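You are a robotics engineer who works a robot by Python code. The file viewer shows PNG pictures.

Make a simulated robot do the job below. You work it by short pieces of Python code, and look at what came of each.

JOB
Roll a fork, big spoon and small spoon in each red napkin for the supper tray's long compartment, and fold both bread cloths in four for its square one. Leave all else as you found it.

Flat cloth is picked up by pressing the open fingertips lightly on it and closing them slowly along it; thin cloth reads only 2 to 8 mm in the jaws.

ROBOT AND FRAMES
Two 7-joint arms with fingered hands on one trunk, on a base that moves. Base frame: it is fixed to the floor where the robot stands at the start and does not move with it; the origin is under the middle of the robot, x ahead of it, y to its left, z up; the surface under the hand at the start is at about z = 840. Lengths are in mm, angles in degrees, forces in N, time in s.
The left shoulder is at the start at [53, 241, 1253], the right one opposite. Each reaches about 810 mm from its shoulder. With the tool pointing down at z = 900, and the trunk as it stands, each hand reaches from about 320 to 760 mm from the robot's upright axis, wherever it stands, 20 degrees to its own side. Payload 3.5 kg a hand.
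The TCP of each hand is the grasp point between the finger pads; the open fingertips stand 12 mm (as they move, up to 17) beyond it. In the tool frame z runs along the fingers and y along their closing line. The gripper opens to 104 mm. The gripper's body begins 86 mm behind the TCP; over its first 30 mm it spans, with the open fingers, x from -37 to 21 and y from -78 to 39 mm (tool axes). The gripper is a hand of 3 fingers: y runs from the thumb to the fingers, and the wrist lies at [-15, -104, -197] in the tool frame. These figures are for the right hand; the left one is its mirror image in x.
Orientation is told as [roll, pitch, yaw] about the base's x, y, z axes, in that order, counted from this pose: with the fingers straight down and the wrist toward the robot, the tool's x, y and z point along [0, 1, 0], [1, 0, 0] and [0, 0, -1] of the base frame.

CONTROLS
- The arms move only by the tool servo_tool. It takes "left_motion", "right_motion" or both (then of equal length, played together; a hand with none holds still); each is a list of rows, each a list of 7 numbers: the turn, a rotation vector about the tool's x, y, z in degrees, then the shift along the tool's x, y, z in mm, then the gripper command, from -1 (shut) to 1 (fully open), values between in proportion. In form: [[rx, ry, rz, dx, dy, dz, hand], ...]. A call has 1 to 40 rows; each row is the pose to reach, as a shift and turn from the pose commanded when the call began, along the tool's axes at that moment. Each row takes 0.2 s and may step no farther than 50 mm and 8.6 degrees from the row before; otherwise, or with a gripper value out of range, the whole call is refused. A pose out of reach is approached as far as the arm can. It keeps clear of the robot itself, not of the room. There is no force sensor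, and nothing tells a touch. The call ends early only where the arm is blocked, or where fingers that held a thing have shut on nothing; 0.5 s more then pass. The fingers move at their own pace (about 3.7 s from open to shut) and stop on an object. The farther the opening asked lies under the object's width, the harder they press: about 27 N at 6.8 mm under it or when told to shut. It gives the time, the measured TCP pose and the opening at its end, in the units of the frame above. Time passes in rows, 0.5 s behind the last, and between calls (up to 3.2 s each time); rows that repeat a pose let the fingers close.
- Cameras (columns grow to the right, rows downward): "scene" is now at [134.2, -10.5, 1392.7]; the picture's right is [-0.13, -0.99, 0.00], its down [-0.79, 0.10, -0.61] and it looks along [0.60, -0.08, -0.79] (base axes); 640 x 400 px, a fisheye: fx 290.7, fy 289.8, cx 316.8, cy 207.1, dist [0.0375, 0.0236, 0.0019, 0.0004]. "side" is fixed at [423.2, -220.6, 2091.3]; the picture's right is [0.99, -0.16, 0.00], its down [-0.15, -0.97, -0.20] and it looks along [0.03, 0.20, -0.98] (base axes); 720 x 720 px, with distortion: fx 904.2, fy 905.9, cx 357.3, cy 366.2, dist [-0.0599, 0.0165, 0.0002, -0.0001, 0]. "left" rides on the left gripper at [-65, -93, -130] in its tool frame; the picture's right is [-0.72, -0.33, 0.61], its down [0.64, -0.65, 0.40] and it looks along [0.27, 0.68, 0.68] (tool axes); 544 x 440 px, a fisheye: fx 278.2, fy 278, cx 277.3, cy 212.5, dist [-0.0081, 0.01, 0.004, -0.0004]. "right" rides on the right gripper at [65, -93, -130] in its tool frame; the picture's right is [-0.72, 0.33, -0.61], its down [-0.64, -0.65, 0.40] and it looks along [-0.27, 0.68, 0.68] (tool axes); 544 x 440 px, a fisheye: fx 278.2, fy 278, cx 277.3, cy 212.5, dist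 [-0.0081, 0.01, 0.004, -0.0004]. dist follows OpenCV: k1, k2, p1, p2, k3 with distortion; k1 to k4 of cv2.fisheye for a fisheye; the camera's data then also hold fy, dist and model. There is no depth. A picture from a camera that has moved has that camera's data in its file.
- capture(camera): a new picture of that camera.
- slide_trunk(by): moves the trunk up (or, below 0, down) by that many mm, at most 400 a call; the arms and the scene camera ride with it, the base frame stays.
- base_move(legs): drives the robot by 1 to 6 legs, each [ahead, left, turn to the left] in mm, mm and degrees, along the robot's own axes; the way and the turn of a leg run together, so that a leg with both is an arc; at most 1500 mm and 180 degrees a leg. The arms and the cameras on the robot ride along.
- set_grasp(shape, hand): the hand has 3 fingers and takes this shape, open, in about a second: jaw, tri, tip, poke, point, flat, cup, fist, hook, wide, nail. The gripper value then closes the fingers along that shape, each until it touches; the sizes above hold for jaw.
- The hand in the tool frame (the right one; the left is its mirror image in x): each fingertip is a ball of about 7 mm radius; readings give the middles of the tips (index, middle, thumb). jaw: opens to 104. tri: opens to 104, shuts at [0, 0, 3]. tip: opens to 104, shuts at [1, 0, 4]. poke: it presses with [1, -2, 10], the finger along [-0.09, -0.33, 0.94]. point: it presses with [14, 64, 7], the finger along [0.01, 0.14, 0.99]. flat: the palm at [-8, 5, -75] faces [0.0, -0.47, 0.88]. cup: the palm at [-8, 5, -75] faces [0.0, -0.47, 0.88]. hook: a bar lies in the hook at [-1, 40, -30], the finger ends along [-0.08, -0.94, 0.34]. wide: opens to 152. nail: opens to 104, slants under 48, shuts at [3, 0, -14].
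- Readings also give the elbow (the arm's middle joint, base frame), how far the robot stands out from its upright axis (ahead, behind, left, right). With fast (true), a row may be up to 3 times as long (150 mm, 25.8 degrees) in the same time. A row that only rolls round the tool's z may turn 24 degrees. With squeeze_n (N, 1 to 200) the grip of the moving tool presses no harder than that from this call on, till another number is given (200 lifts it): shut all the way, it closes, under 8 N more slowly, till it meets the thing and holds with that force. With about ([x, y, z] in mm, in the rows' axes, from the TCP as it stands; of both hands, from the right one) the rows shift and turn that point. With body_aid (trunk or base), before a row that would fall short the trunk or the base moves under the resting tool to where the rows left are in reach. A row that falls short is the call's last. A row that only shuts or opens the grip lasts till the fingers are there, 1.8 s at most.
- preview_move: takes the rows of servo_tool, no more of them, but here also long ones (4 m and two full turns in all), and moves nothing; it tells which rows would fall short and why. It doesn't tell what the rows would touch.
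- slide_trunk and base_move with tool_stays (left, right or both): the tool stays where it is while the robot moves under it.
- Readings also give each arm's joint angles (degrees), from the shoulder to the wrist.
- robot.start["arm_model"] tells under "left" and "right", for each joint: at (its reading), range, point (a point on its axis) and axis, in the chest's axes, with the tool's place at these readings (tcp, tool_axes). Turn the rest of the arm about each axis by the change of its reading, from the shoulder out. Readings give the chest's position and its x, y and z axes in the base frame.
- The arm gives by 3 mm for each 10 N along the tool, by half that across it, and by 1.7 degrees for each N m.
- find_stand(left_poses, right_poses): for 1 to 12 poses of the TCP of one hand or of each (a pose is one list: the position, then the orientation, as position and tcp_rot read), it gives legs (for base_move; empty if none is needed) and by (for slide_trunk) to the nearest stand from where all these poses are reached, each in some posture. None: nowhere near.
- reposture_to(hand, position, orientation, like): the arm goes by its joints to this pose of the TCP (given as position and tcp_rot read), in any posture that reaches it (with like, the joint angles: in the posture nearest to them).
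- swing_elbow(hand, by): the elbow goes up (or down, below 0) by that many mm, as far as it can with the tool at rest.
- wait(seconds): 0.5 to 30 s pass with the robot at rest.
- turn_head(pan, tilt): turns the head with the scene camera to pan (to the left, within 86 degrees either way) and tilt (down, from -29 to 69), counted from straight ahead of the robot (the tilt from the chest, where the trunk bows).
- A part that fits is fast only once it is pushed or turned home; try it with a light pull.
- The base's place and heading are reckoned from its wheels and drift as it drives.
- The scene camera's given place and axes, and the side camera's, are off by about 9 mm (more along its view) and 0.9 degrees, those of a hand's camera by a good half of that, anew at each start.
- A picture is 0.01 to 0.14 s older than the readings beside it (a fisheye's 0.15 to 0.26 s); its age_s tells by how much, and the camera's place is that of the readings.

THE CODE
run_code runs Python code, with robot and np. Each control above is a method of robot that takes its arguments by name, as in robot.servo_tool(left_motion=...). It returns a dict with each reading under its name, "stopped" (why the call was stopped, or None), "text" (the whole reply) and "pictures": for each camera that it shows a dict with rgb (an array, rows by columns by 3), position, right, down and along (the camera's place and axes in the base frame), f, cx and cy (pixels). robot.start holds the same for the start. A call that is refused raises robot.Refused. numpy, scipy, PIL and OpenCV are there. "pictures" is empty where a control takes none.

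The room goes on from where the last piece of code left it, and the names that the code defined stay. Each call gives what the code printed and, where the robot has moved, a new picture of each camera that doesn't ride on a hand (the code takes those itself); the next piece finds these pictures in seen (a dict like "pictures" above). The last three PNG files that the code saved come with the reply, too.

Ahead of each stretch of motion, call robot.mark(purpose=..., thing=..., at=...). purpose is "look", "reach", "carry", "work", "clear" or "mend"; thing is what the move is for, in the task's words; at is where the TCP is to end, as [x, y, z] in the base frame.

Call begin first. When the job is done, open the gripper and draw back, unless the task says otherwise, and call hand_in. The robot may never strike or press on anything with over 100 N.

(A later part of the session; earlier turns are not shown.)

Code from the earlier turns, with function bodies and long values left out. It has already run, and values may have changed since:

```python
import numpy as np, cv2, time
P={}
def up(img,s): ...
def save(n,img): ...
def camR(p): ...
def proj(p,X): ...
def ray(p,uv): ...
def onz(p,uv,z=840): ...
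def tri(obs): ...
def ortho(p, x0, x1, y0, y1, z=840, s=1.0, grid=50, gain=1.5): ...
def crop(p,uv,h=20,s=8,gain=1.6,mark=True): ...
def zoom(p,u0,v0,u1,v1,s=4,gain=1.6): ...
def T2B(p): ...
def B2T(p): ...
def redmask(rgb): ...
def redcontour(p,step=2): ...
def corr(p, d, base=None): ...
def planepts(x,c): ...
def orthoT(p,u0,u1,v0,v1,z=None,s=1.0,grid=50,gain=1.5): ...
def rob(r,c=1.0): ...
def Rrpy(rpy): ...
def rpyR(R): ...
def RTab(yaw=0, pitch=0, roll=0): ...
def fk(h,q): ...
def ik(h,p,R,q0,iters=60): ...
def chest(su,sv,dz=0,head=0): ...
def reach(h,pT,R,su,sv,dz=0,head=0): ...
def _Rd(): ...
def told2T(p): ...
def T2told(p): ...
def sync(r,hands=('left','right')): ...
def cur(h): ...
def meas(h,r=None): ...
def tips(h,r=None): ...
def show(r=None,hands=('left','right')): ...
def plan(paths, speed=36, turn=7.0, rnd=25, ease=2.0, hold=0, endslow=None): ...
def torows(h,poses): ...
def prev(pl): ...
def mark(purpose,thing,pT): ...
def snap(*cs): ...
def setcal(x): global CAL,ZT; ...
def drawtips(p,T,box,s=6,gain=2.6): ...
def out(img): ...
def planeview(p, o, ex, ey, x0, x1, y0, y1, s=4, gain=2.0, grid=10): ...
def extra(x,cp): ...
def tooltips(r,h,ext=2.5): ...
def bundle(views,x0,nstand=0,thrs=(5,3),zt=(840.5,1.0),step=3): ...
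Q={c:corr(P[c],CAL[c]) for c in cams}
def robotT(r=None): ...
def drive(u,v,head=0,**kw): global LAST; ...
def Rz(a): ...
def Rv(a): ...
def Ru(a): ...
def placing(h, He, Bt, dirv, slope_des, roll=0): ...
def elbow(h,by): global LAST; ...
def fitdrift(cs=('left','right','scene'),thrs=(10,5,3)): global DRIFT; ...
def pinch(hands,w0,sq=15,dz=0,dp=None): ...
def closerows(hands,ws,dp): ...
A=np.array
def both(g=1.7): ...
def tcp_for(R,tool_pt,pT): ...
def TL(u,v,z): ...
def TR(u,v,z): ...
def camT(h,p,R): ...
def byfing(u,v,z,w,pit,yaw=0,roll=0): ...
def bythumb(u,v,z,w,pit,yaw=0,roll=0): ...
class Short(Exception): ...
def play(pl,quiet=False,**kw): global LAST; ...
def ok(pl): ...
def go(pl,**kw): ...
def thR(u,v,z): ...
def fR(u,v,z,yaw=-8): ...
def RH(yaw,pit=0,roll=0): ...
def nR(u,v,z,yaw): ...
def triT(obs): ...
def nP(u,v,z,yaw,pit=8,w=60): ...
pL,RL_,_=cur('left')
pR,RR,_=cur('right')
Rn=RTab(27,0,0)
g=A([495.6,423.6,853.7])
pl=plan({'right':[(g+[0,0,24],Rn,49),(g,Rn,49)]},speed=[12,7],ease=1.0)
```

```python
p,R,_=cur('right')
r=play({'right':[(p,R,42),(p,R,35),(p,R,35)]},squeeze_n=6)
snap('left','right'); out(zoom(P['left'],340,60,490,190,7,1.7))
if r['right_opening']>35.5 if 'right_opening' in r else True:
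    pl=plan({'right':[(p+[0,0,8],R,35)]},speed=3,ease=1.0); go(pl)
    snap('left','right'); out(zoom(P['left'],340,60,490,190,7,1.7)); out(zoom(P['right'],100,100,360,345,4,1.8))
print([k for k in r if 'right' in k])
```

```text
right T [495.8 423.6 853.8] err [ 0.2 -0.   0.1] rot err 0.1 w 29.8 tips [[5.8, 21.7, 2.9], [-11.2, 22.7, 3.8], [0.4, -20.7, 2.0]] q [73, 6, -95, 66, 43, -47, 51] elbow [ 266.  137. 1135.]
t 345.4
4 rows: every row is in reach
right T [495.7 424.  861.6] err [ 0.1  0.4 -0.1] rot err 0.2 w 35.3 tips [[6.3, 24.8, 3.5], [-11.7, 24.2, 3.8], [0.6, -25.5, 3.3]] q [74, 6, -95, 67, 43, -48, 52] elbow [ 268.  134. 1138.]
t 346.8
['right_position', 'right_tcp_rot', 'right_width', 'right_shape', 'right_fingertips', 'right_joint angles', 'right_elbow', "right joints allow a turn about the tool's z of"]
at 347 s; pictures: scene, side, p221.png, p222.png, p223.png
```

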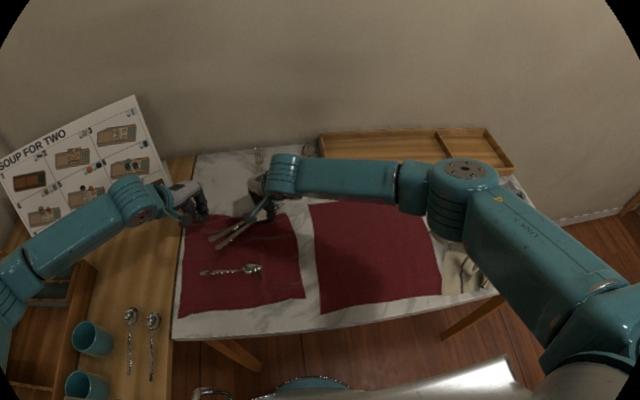

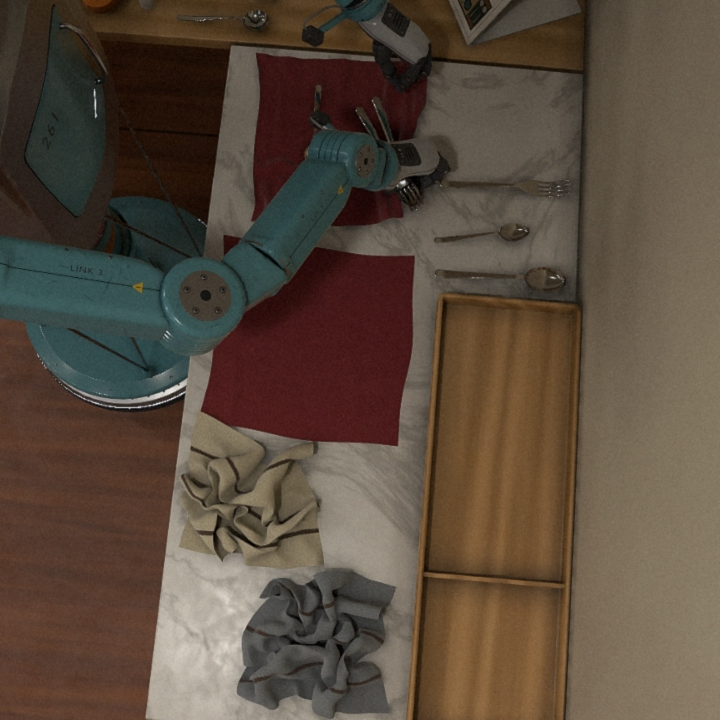

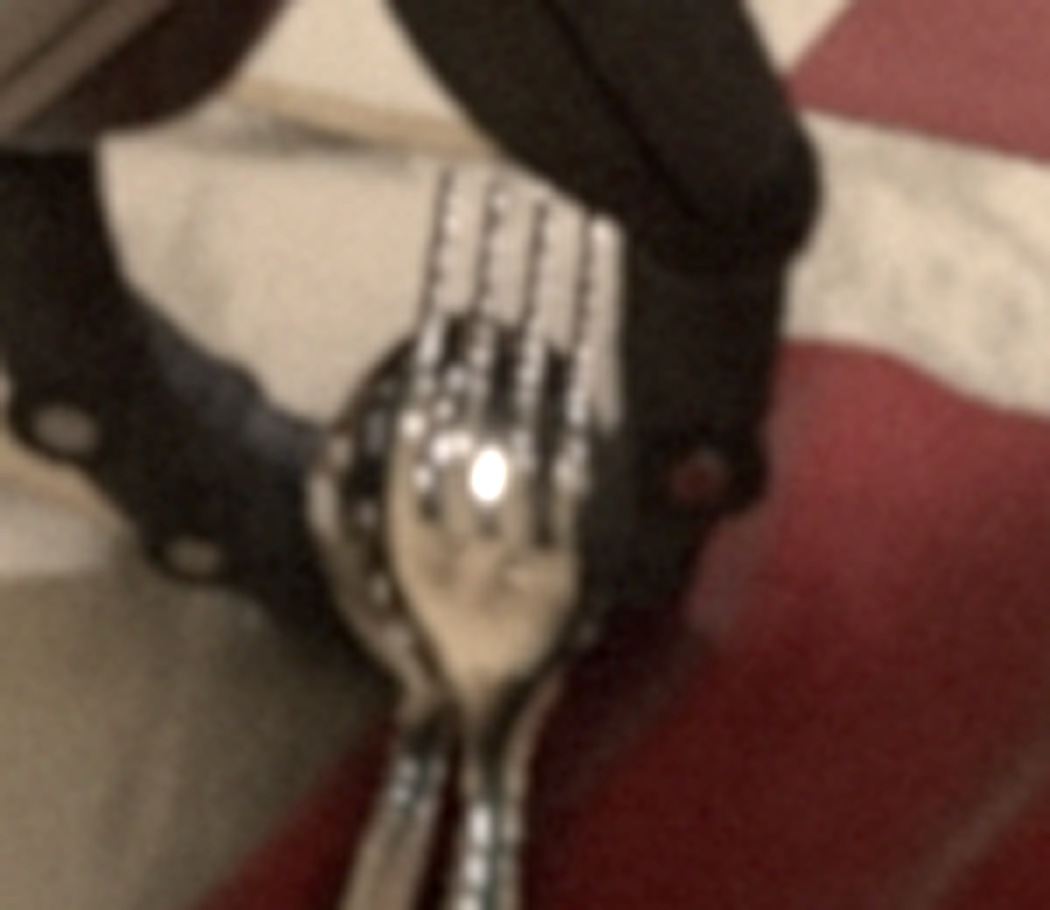

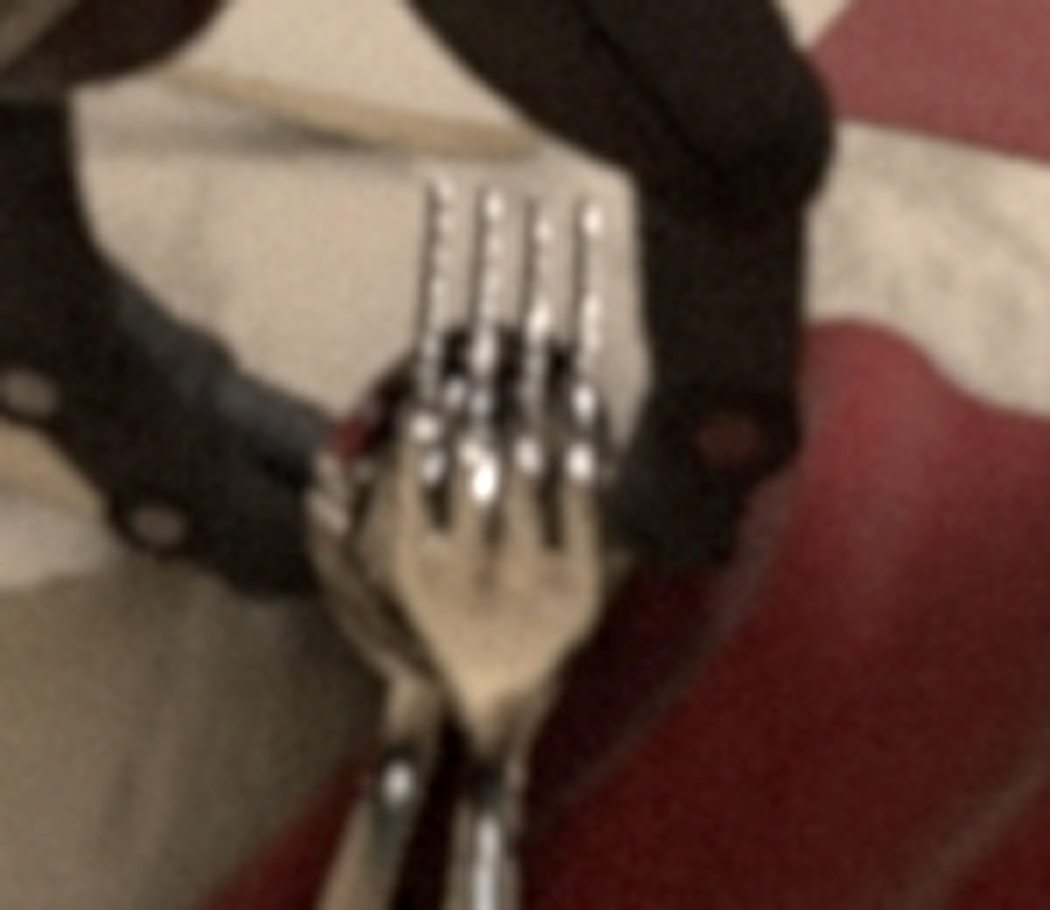

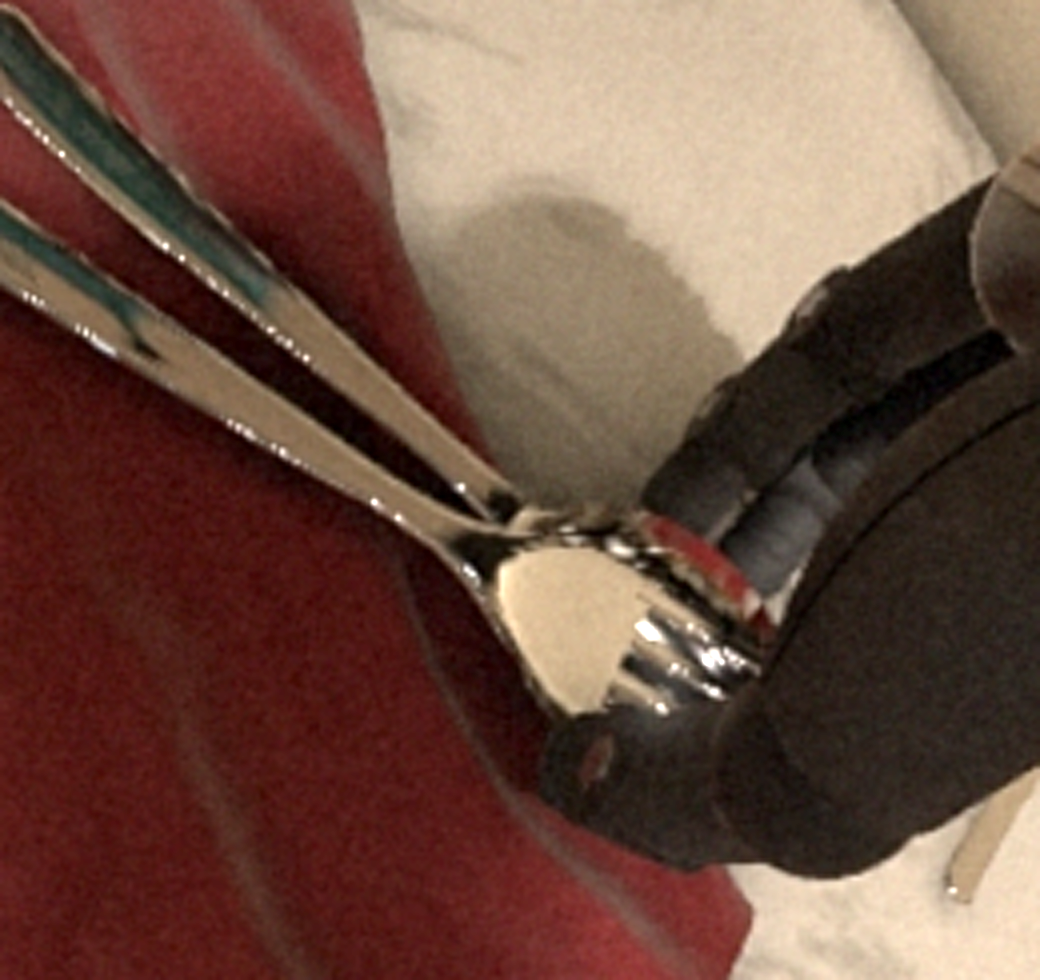

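```python
p,R,_=cur('right'); cy=A([np.cos(np.radians(27)),np.sin(np.radians(27)),0])
pl={'right':[(p+cy*0.3*(35-w)+[0,0,-1.5*(35-w)/14],R,w) for w in (31.5,28,24.5,21,21)]}
r=play(pl,squeeze_n=10)
snap('left','right'); out(zoom(P['left'],340,60,490,190,7,1.7)); out(zoom(P['right'],150,160,360,345,5,1.8)); print(tips('right').round(1))
```

```text
right T [499.3 425.6 860.8] err [-0.   0.1  0.6] rot err 0.2 w 22.3 tips [[6.7, 14.8, 2.6], [-10.6, 15.8, 1.7], [-0.2, -9.2, 0.2]] q [74, 5, -95, 65, 44, -47, 50] elbow [ 267.  139. 1138.]
t 348.4
[[509.5 438.4 858.2]
 [518.2 423.4 859.1]
 [491.2 421.3 860.6]]
at 348 s; pictures: scene, side, p224.png, p225.png
```

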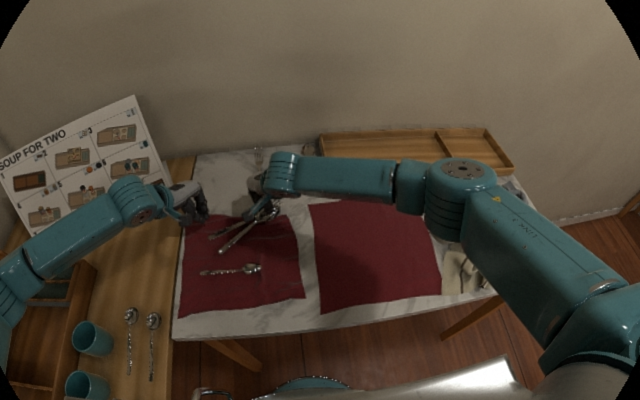

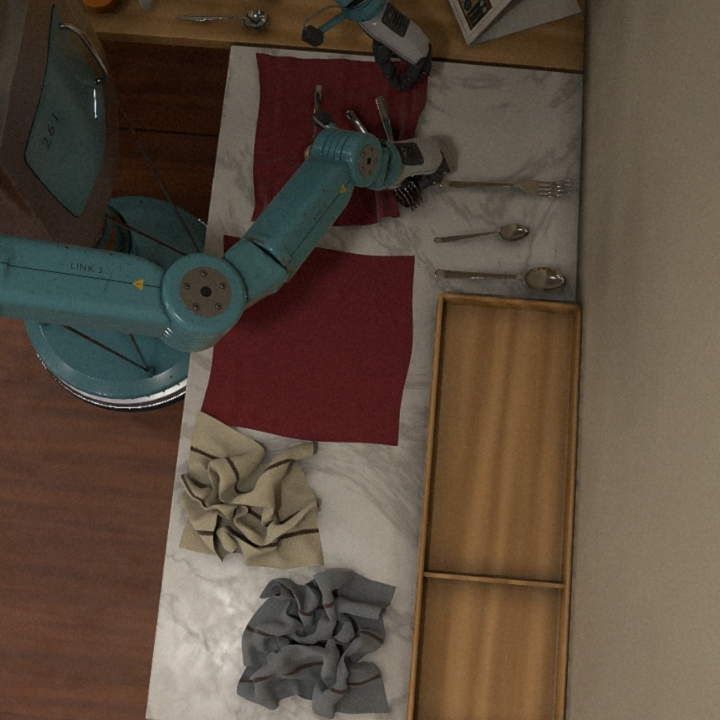

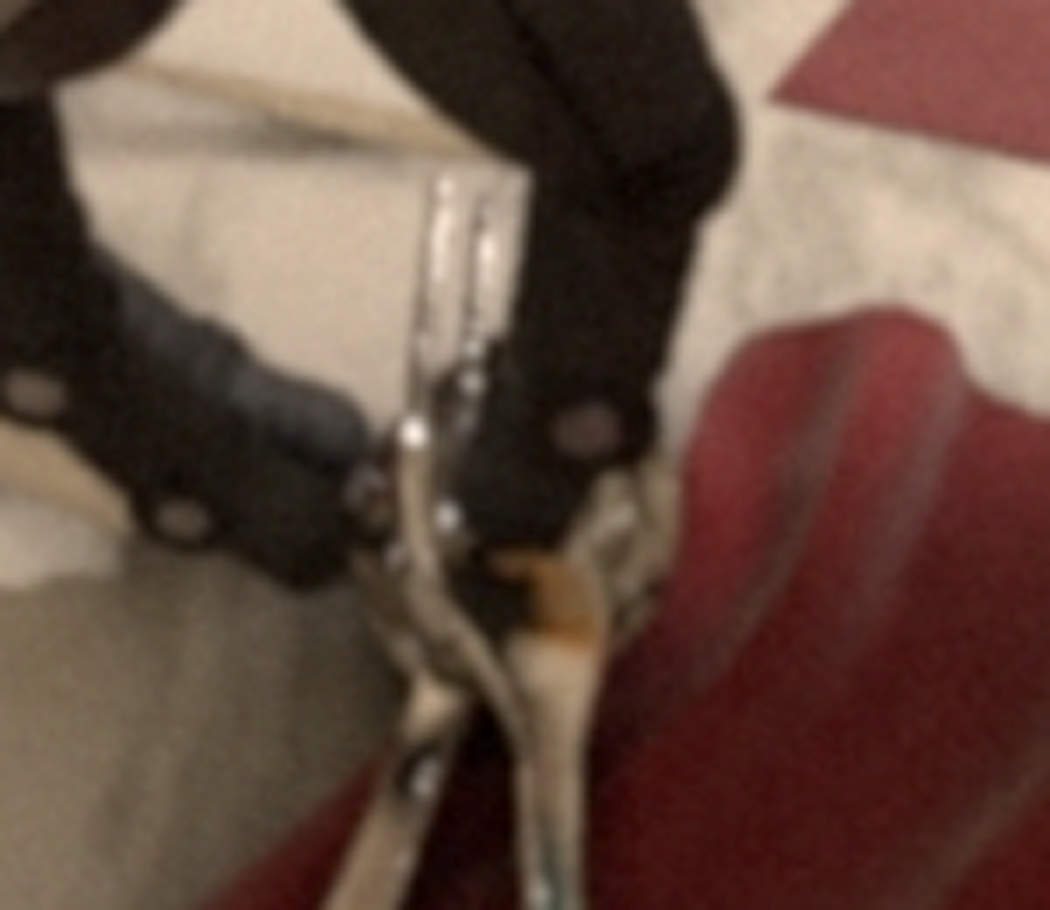

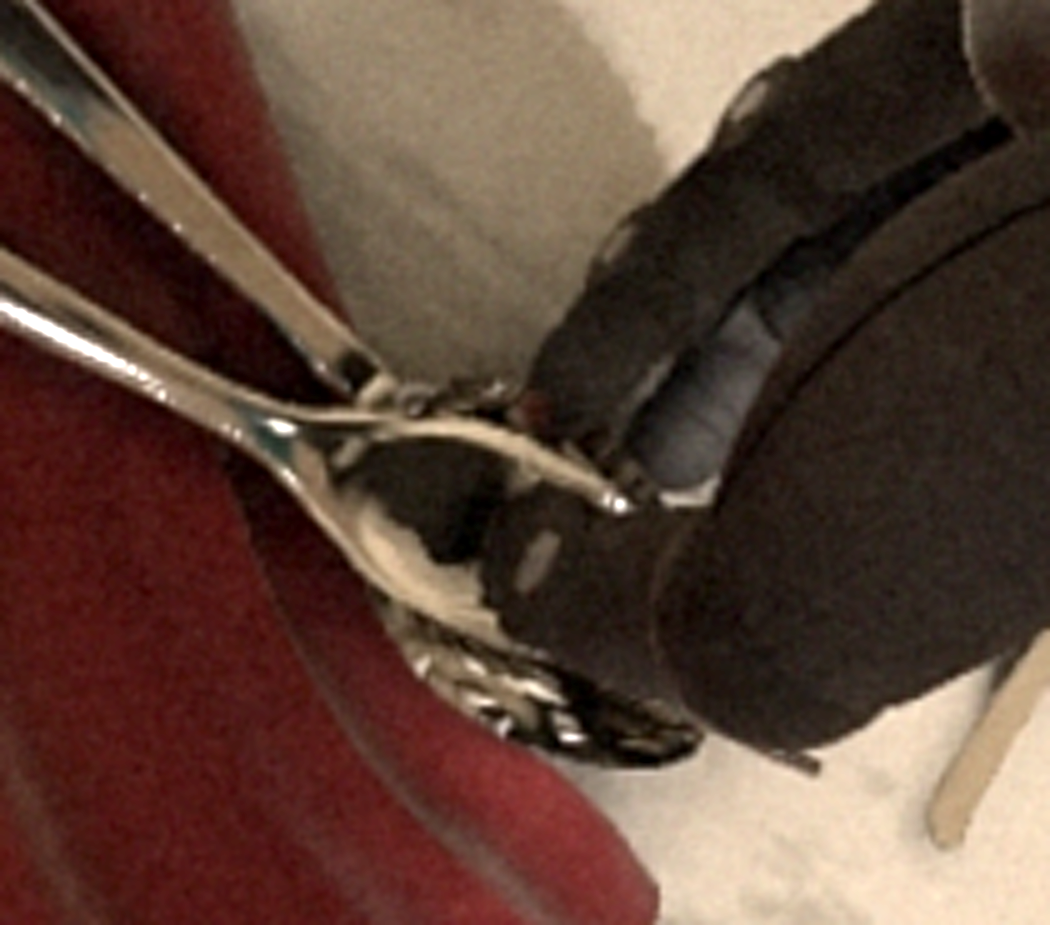

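```python
snap('side')
out(np.concatenate([orthoT(Q[c],455,535,385,465,z=851,s=6.5,grid=10,gain=1.8) for c in ('side','left','right')],1))
out(orthoT(Q['left'],330,540,380,600,z=848,s=4,grid=20,gain=1.8))
```

```text
at 348 s; pictures: p226.png, p227.png
```

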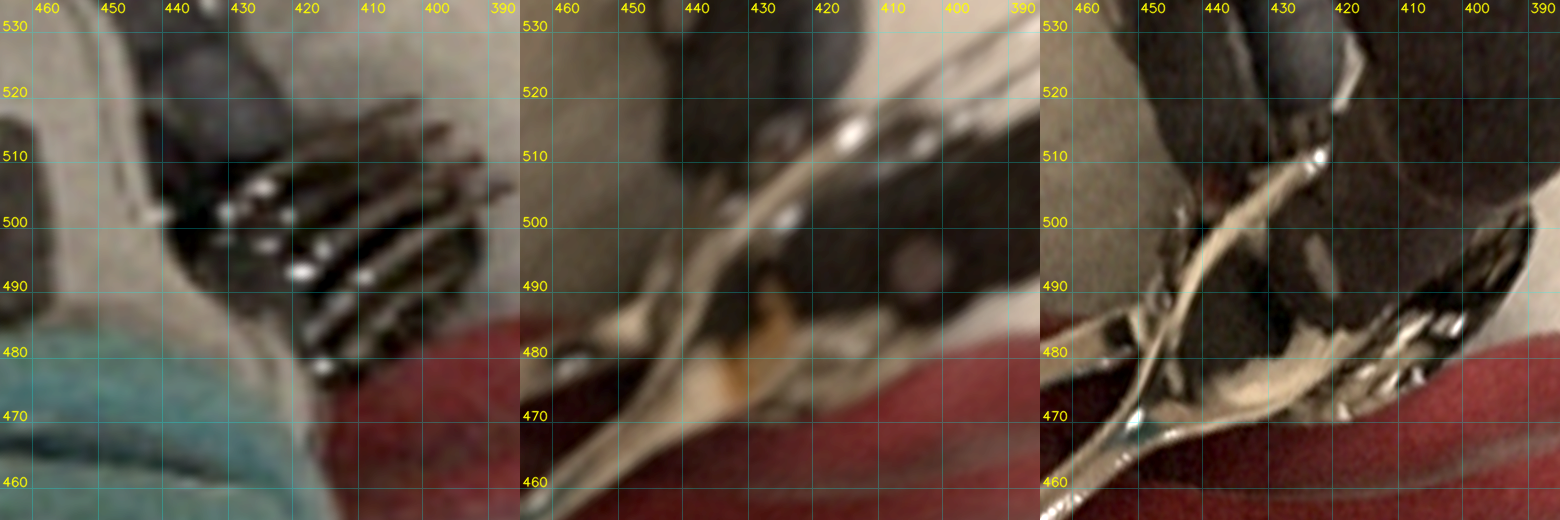

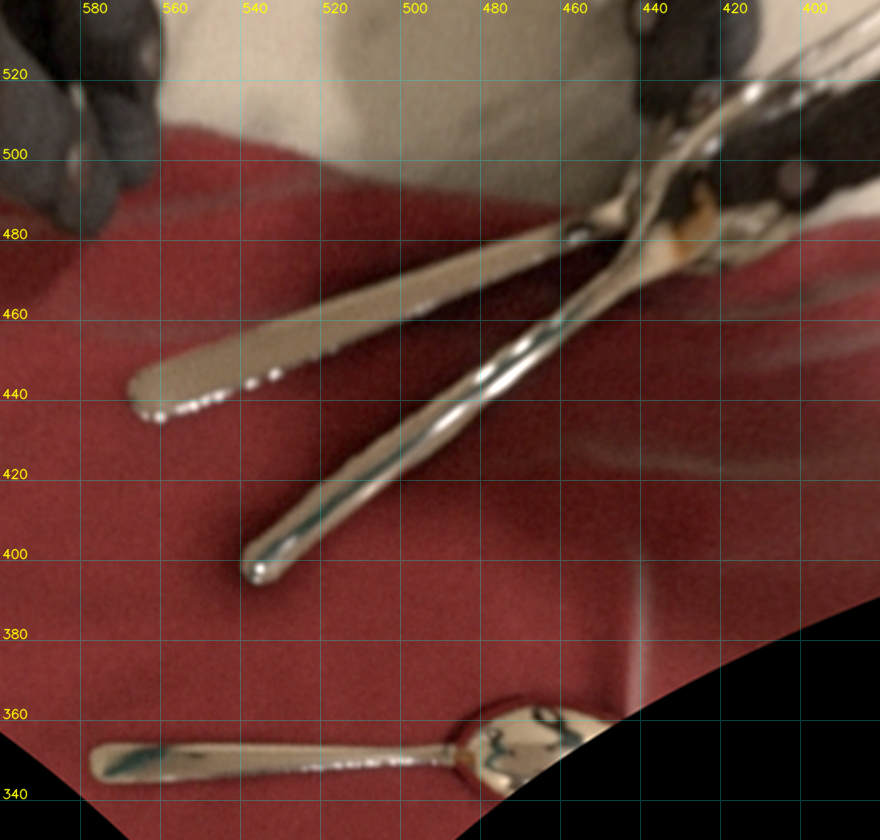

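```python
p,R,_=cur('right')
mark('mend','fork',p+[0,0,16])
r=play({'right':[(p+[0,0,0.5],R,14),(p+[0,0,1],R,0),(p+[0,0,1],R,0)]},squeeze_n=12)
snap('left','right'); out(zoom(P['left'],340,60,490,190,7,1.7)); out(zoom(P['right'],100,100,360,345,4,1.8)); print(tips('right').round(1))
```

```text
right T [500.2 426.3 864.1] err [0.9 0.8 2.9] rot err 0.3 w 8.1 tips [[6.3, 10.9, 3.2], [-11.2, 12.1, 4.8], [-0.2, -7.0, 2.1]] q [74, 5, -95, 65, 44, -48, 50] elbow [ 268.  139. 1139.]
t 354.4
[[507.  436.9 861. ]
 [516.1 421.8 859.4]
 [494.1 422.9 862. ]]
at 355 s; pictures: scene, side, p228.png, p229.png
```

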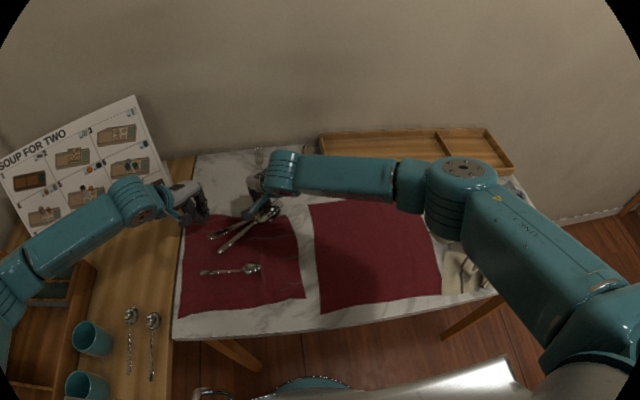

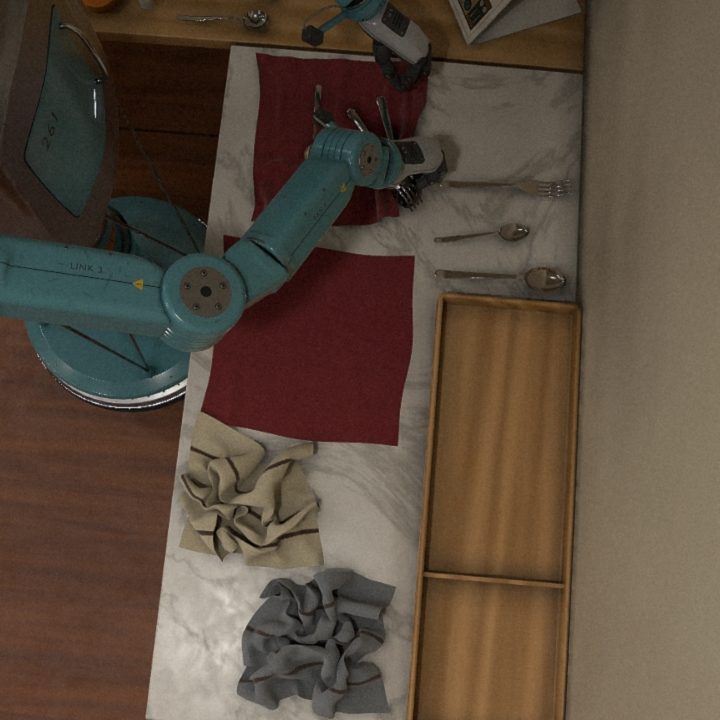

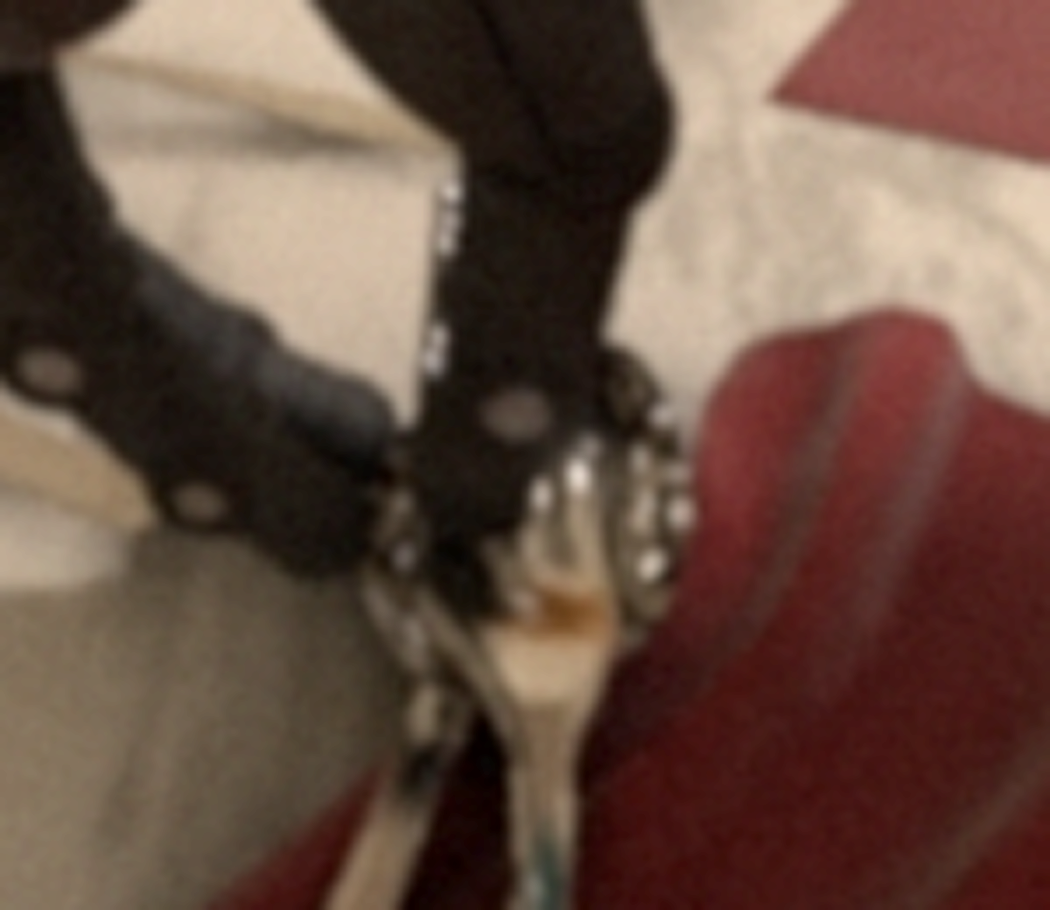

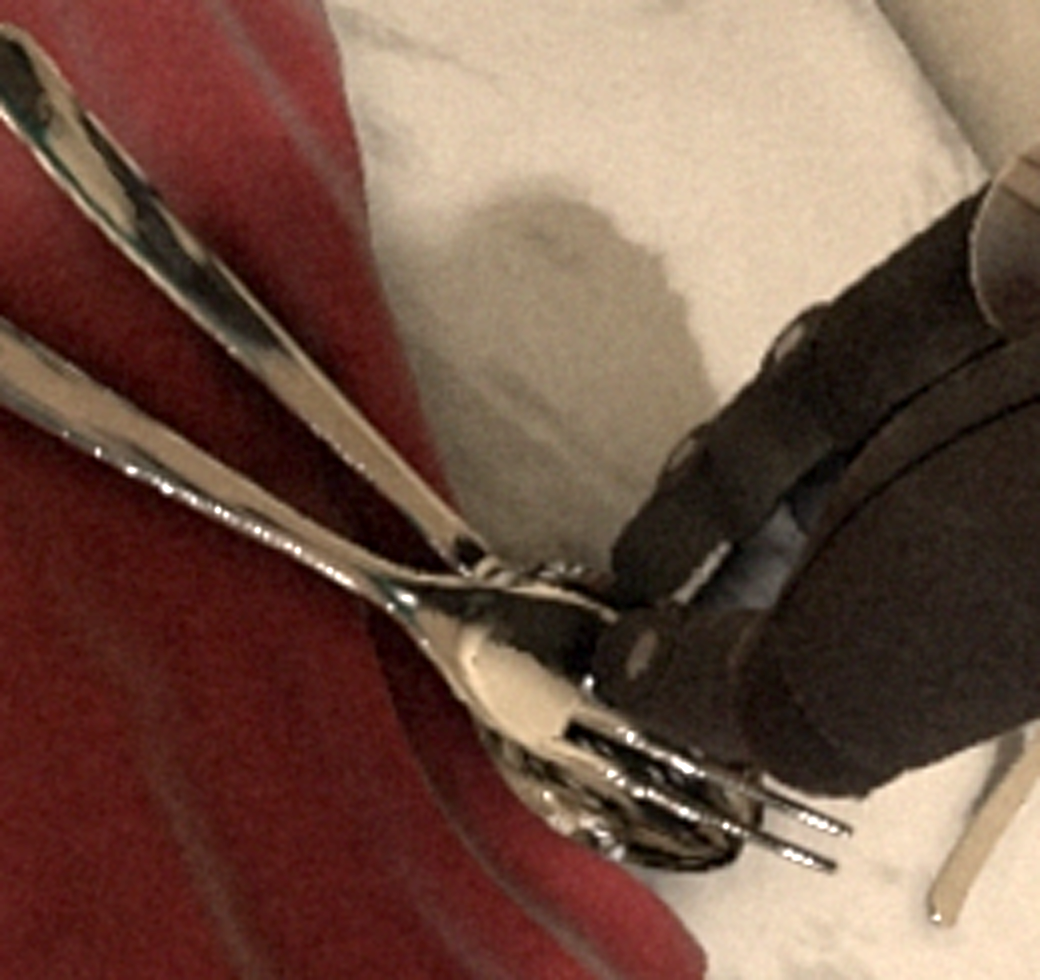

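```python
p,R,_=cur('right'); Rn=RTab(37,0,0)
mark('mend','fork',[457,463,880])
pl=plan({'right':[(p+[0,0,8],R,6),(p+[-6,6,24],R,16),(A([457,463,882.]),Rn,20)]},speed=[8,12,20],ease=1.0)
go(pl); snap('left','right','side'); both()
out(np.concatenate([orthoT(Q[c],420,520,410,510,z=855,s=5.3,grid=10,gain=1.8) for c in ('side','left','right')],1))
for c in ('left','right','side'): print(c,B2T(Q[c]['position']).round(1))
```

```text
7 rows: every row is in reach
right T [457.3 463.4 881.9] err [ 0.3  0.4 -0.1] rot err 0.2 w 19.2 tips [[6.4, 17.6, 4.0], [-10.8, 17.4, 2.4], [0.4, -17.9, 2.8]] q [76, 5, -96, 74, 46, -49, 47] elbow [ 272.  141. 1148.]
t 356.4
left [ 363.2  535.8 1023.1]
right [ 345.   453.6 1010.9]
side [ 461.9 -111.2 2097.2]
at 356 s; pictures: scene, side, p230.png, p231.png
```

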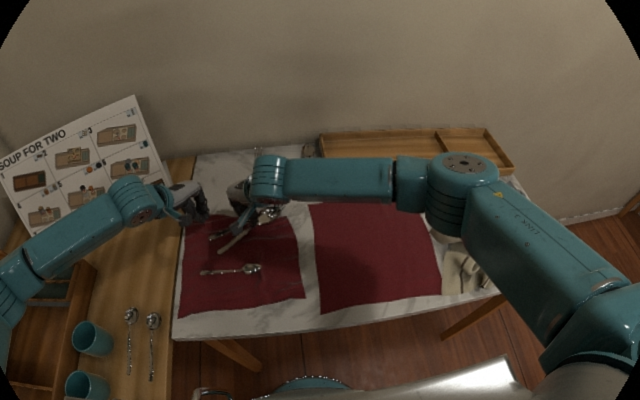

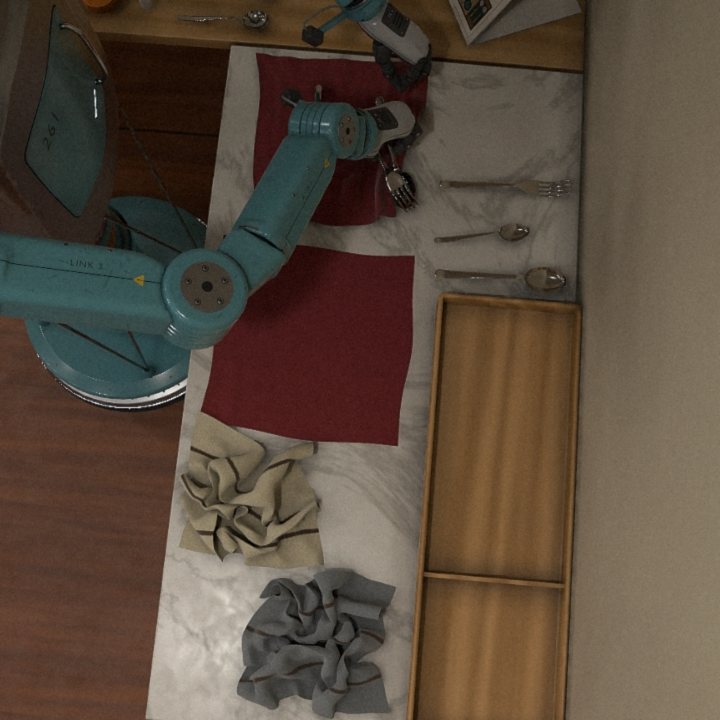

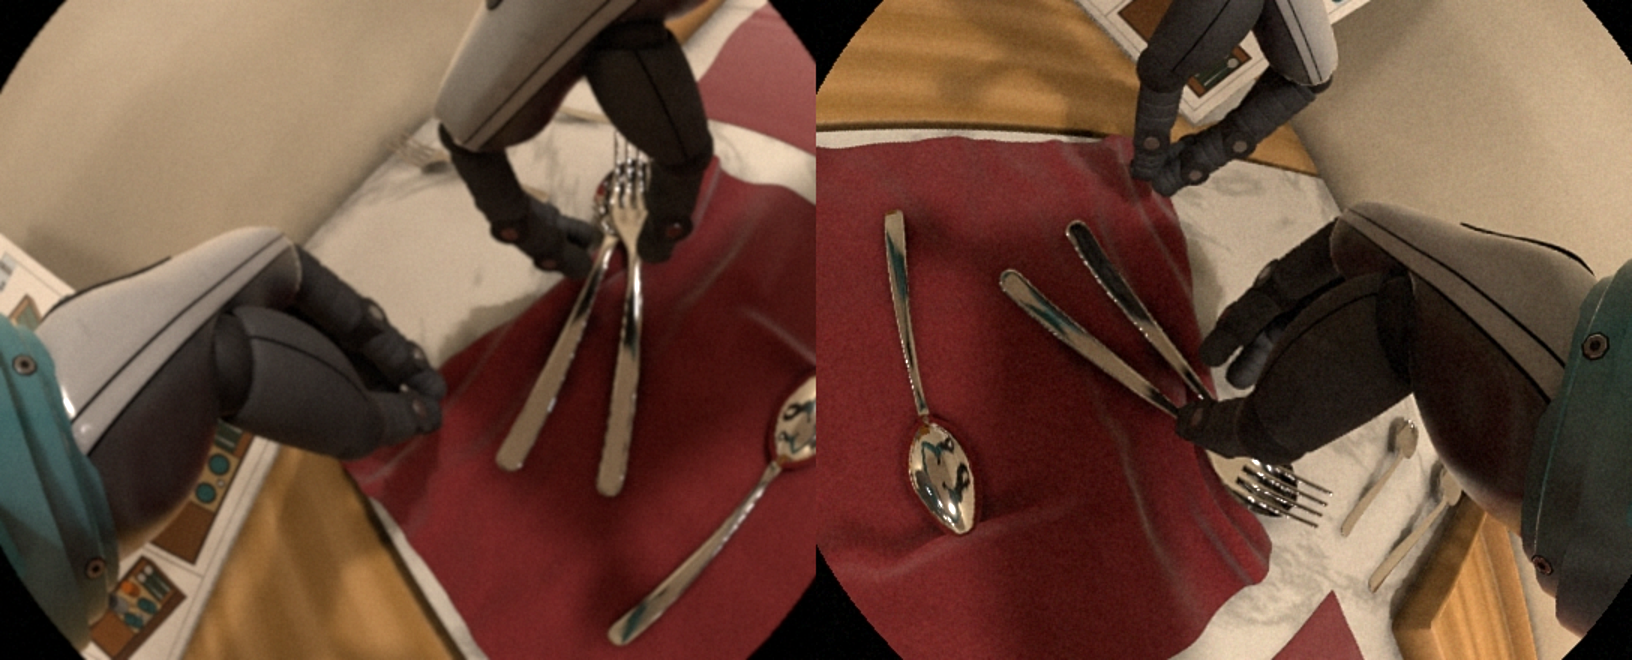

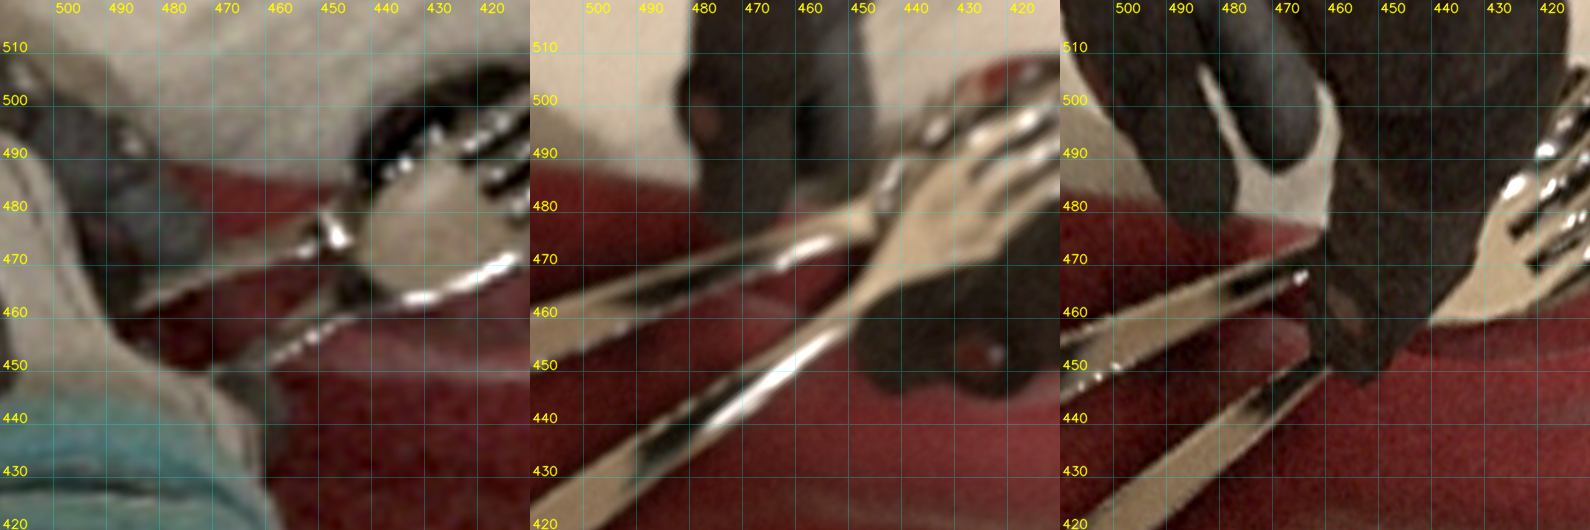

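```python
Rn=RTab(35,0,0); cy=A([np.cos(np.radians(35)),np.sin(np.radians(35)),0])
ax=A([446.5,472.,853.8]); g=ax-4.0*cy
mark('mend','fork',g)
pl=plan({'right':[(g+[0,0,16],Rn,16),(g,Rn,16)]},speed=[12,6],ease=1.0)
go(pl); print(tips('right').round(1))
p,R=meas('right')
if abs(p[2]-g[2])<1.5:
    r=play({'right':[(g+1.5*cy,Rn,8),(g+3*cy,Rn,0),(g+3*cy,Rn,0)]},squeeze_n=8)
snap('left','right'); out(zoom(P['left'],330,90,500,300,5,1.9)); out(zoom(P['right'],130,160,380,370,4,2))
```

```text
6 rows: every row is in reach
right T [443.  470.3 855.5] err [-0.2  0.6  1.7] rot err 0.4 w 15.2 tips [[5.6, 16.7, 4.0], [-11.1, 14.5, 3.3], [0.0, -15.9, 3.5]] q [72, 3, -97, 73, 40, -49, 52] elbow [ 264.  148. 1129.]
t 358.1
[[453.4 484.5 851.6]
 [461.3 469.6 852.2]
 [430.1 461.1 851.9]]
at 358 s; pictures: scene, side, p232.png, p233.png
```

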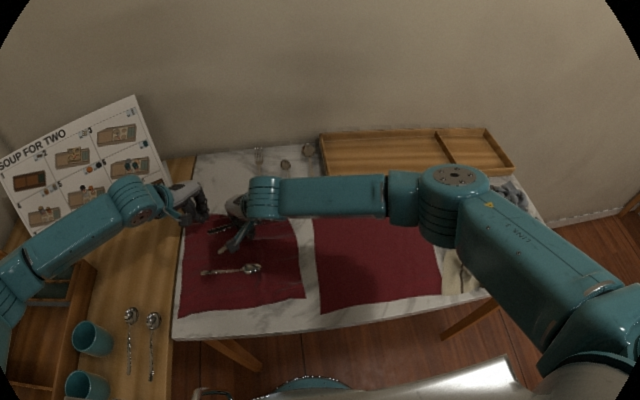

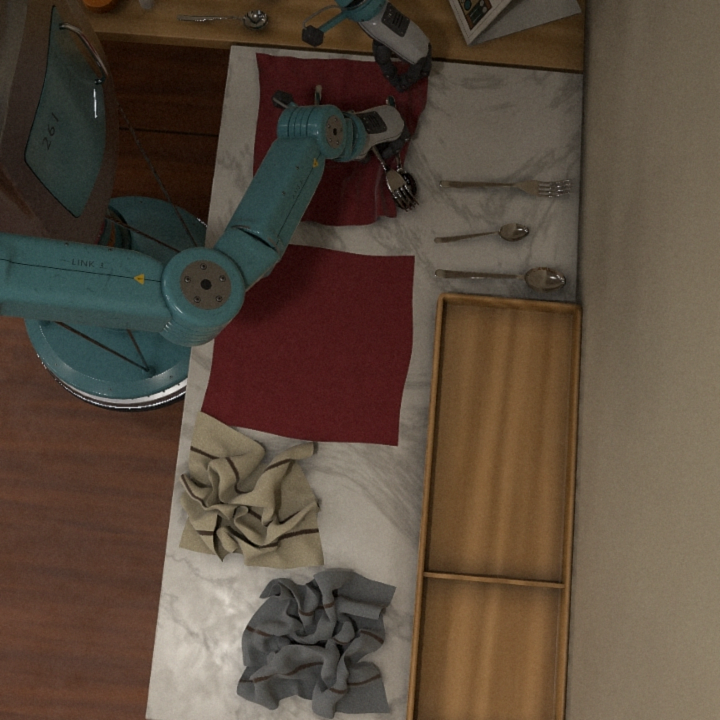

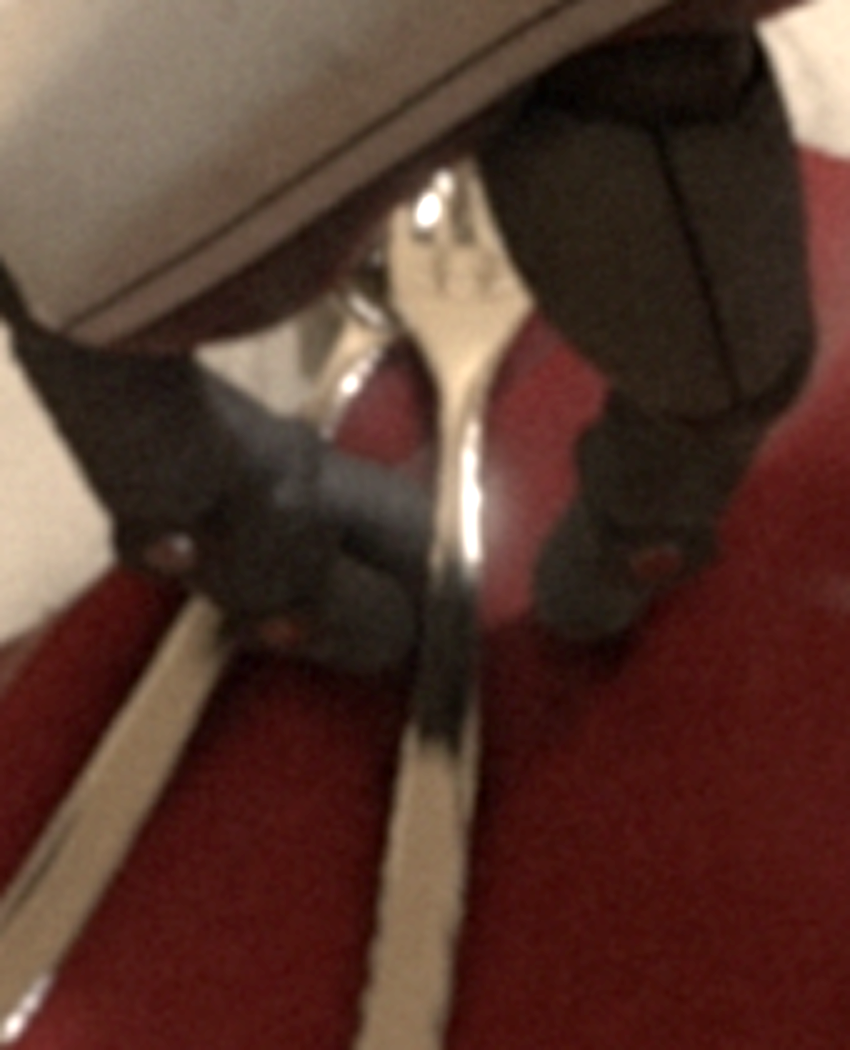

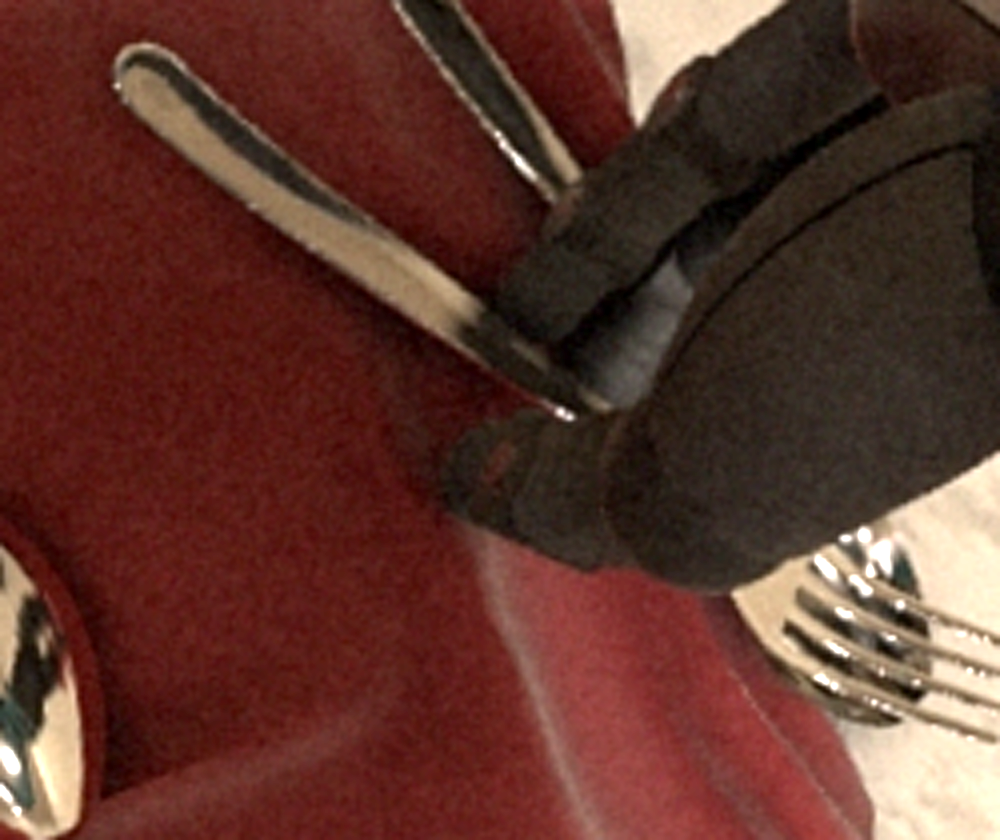

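```python
r=play({'right':[(g-0.5*cy,Rn,8),(g-1*cy,Rn,0),(g-1*cy,Rn,0)]},squeeze_n=8)
snap('left','right'); out(zoom(P['left'],330,90,500,300,5,1.9)); out(zoom(P['right'],130,160,380,370,4,2))
```

```text
right T [442.8 468.8 853.9] err [ 0.4 -0.3  0.1] rot err 0.3 w 8.7 tips [[6.7, 10.6, 4.2], [-10.8, 11.0, 3.0], [-0.6, -9.5, 1.9]] q [72, 4, -97, 73, 40, -49, 52] elbow [ 264.  148. 1129.]
t 360.8
at 361 s; pictures: scene, side, p234.png, p235.png
```

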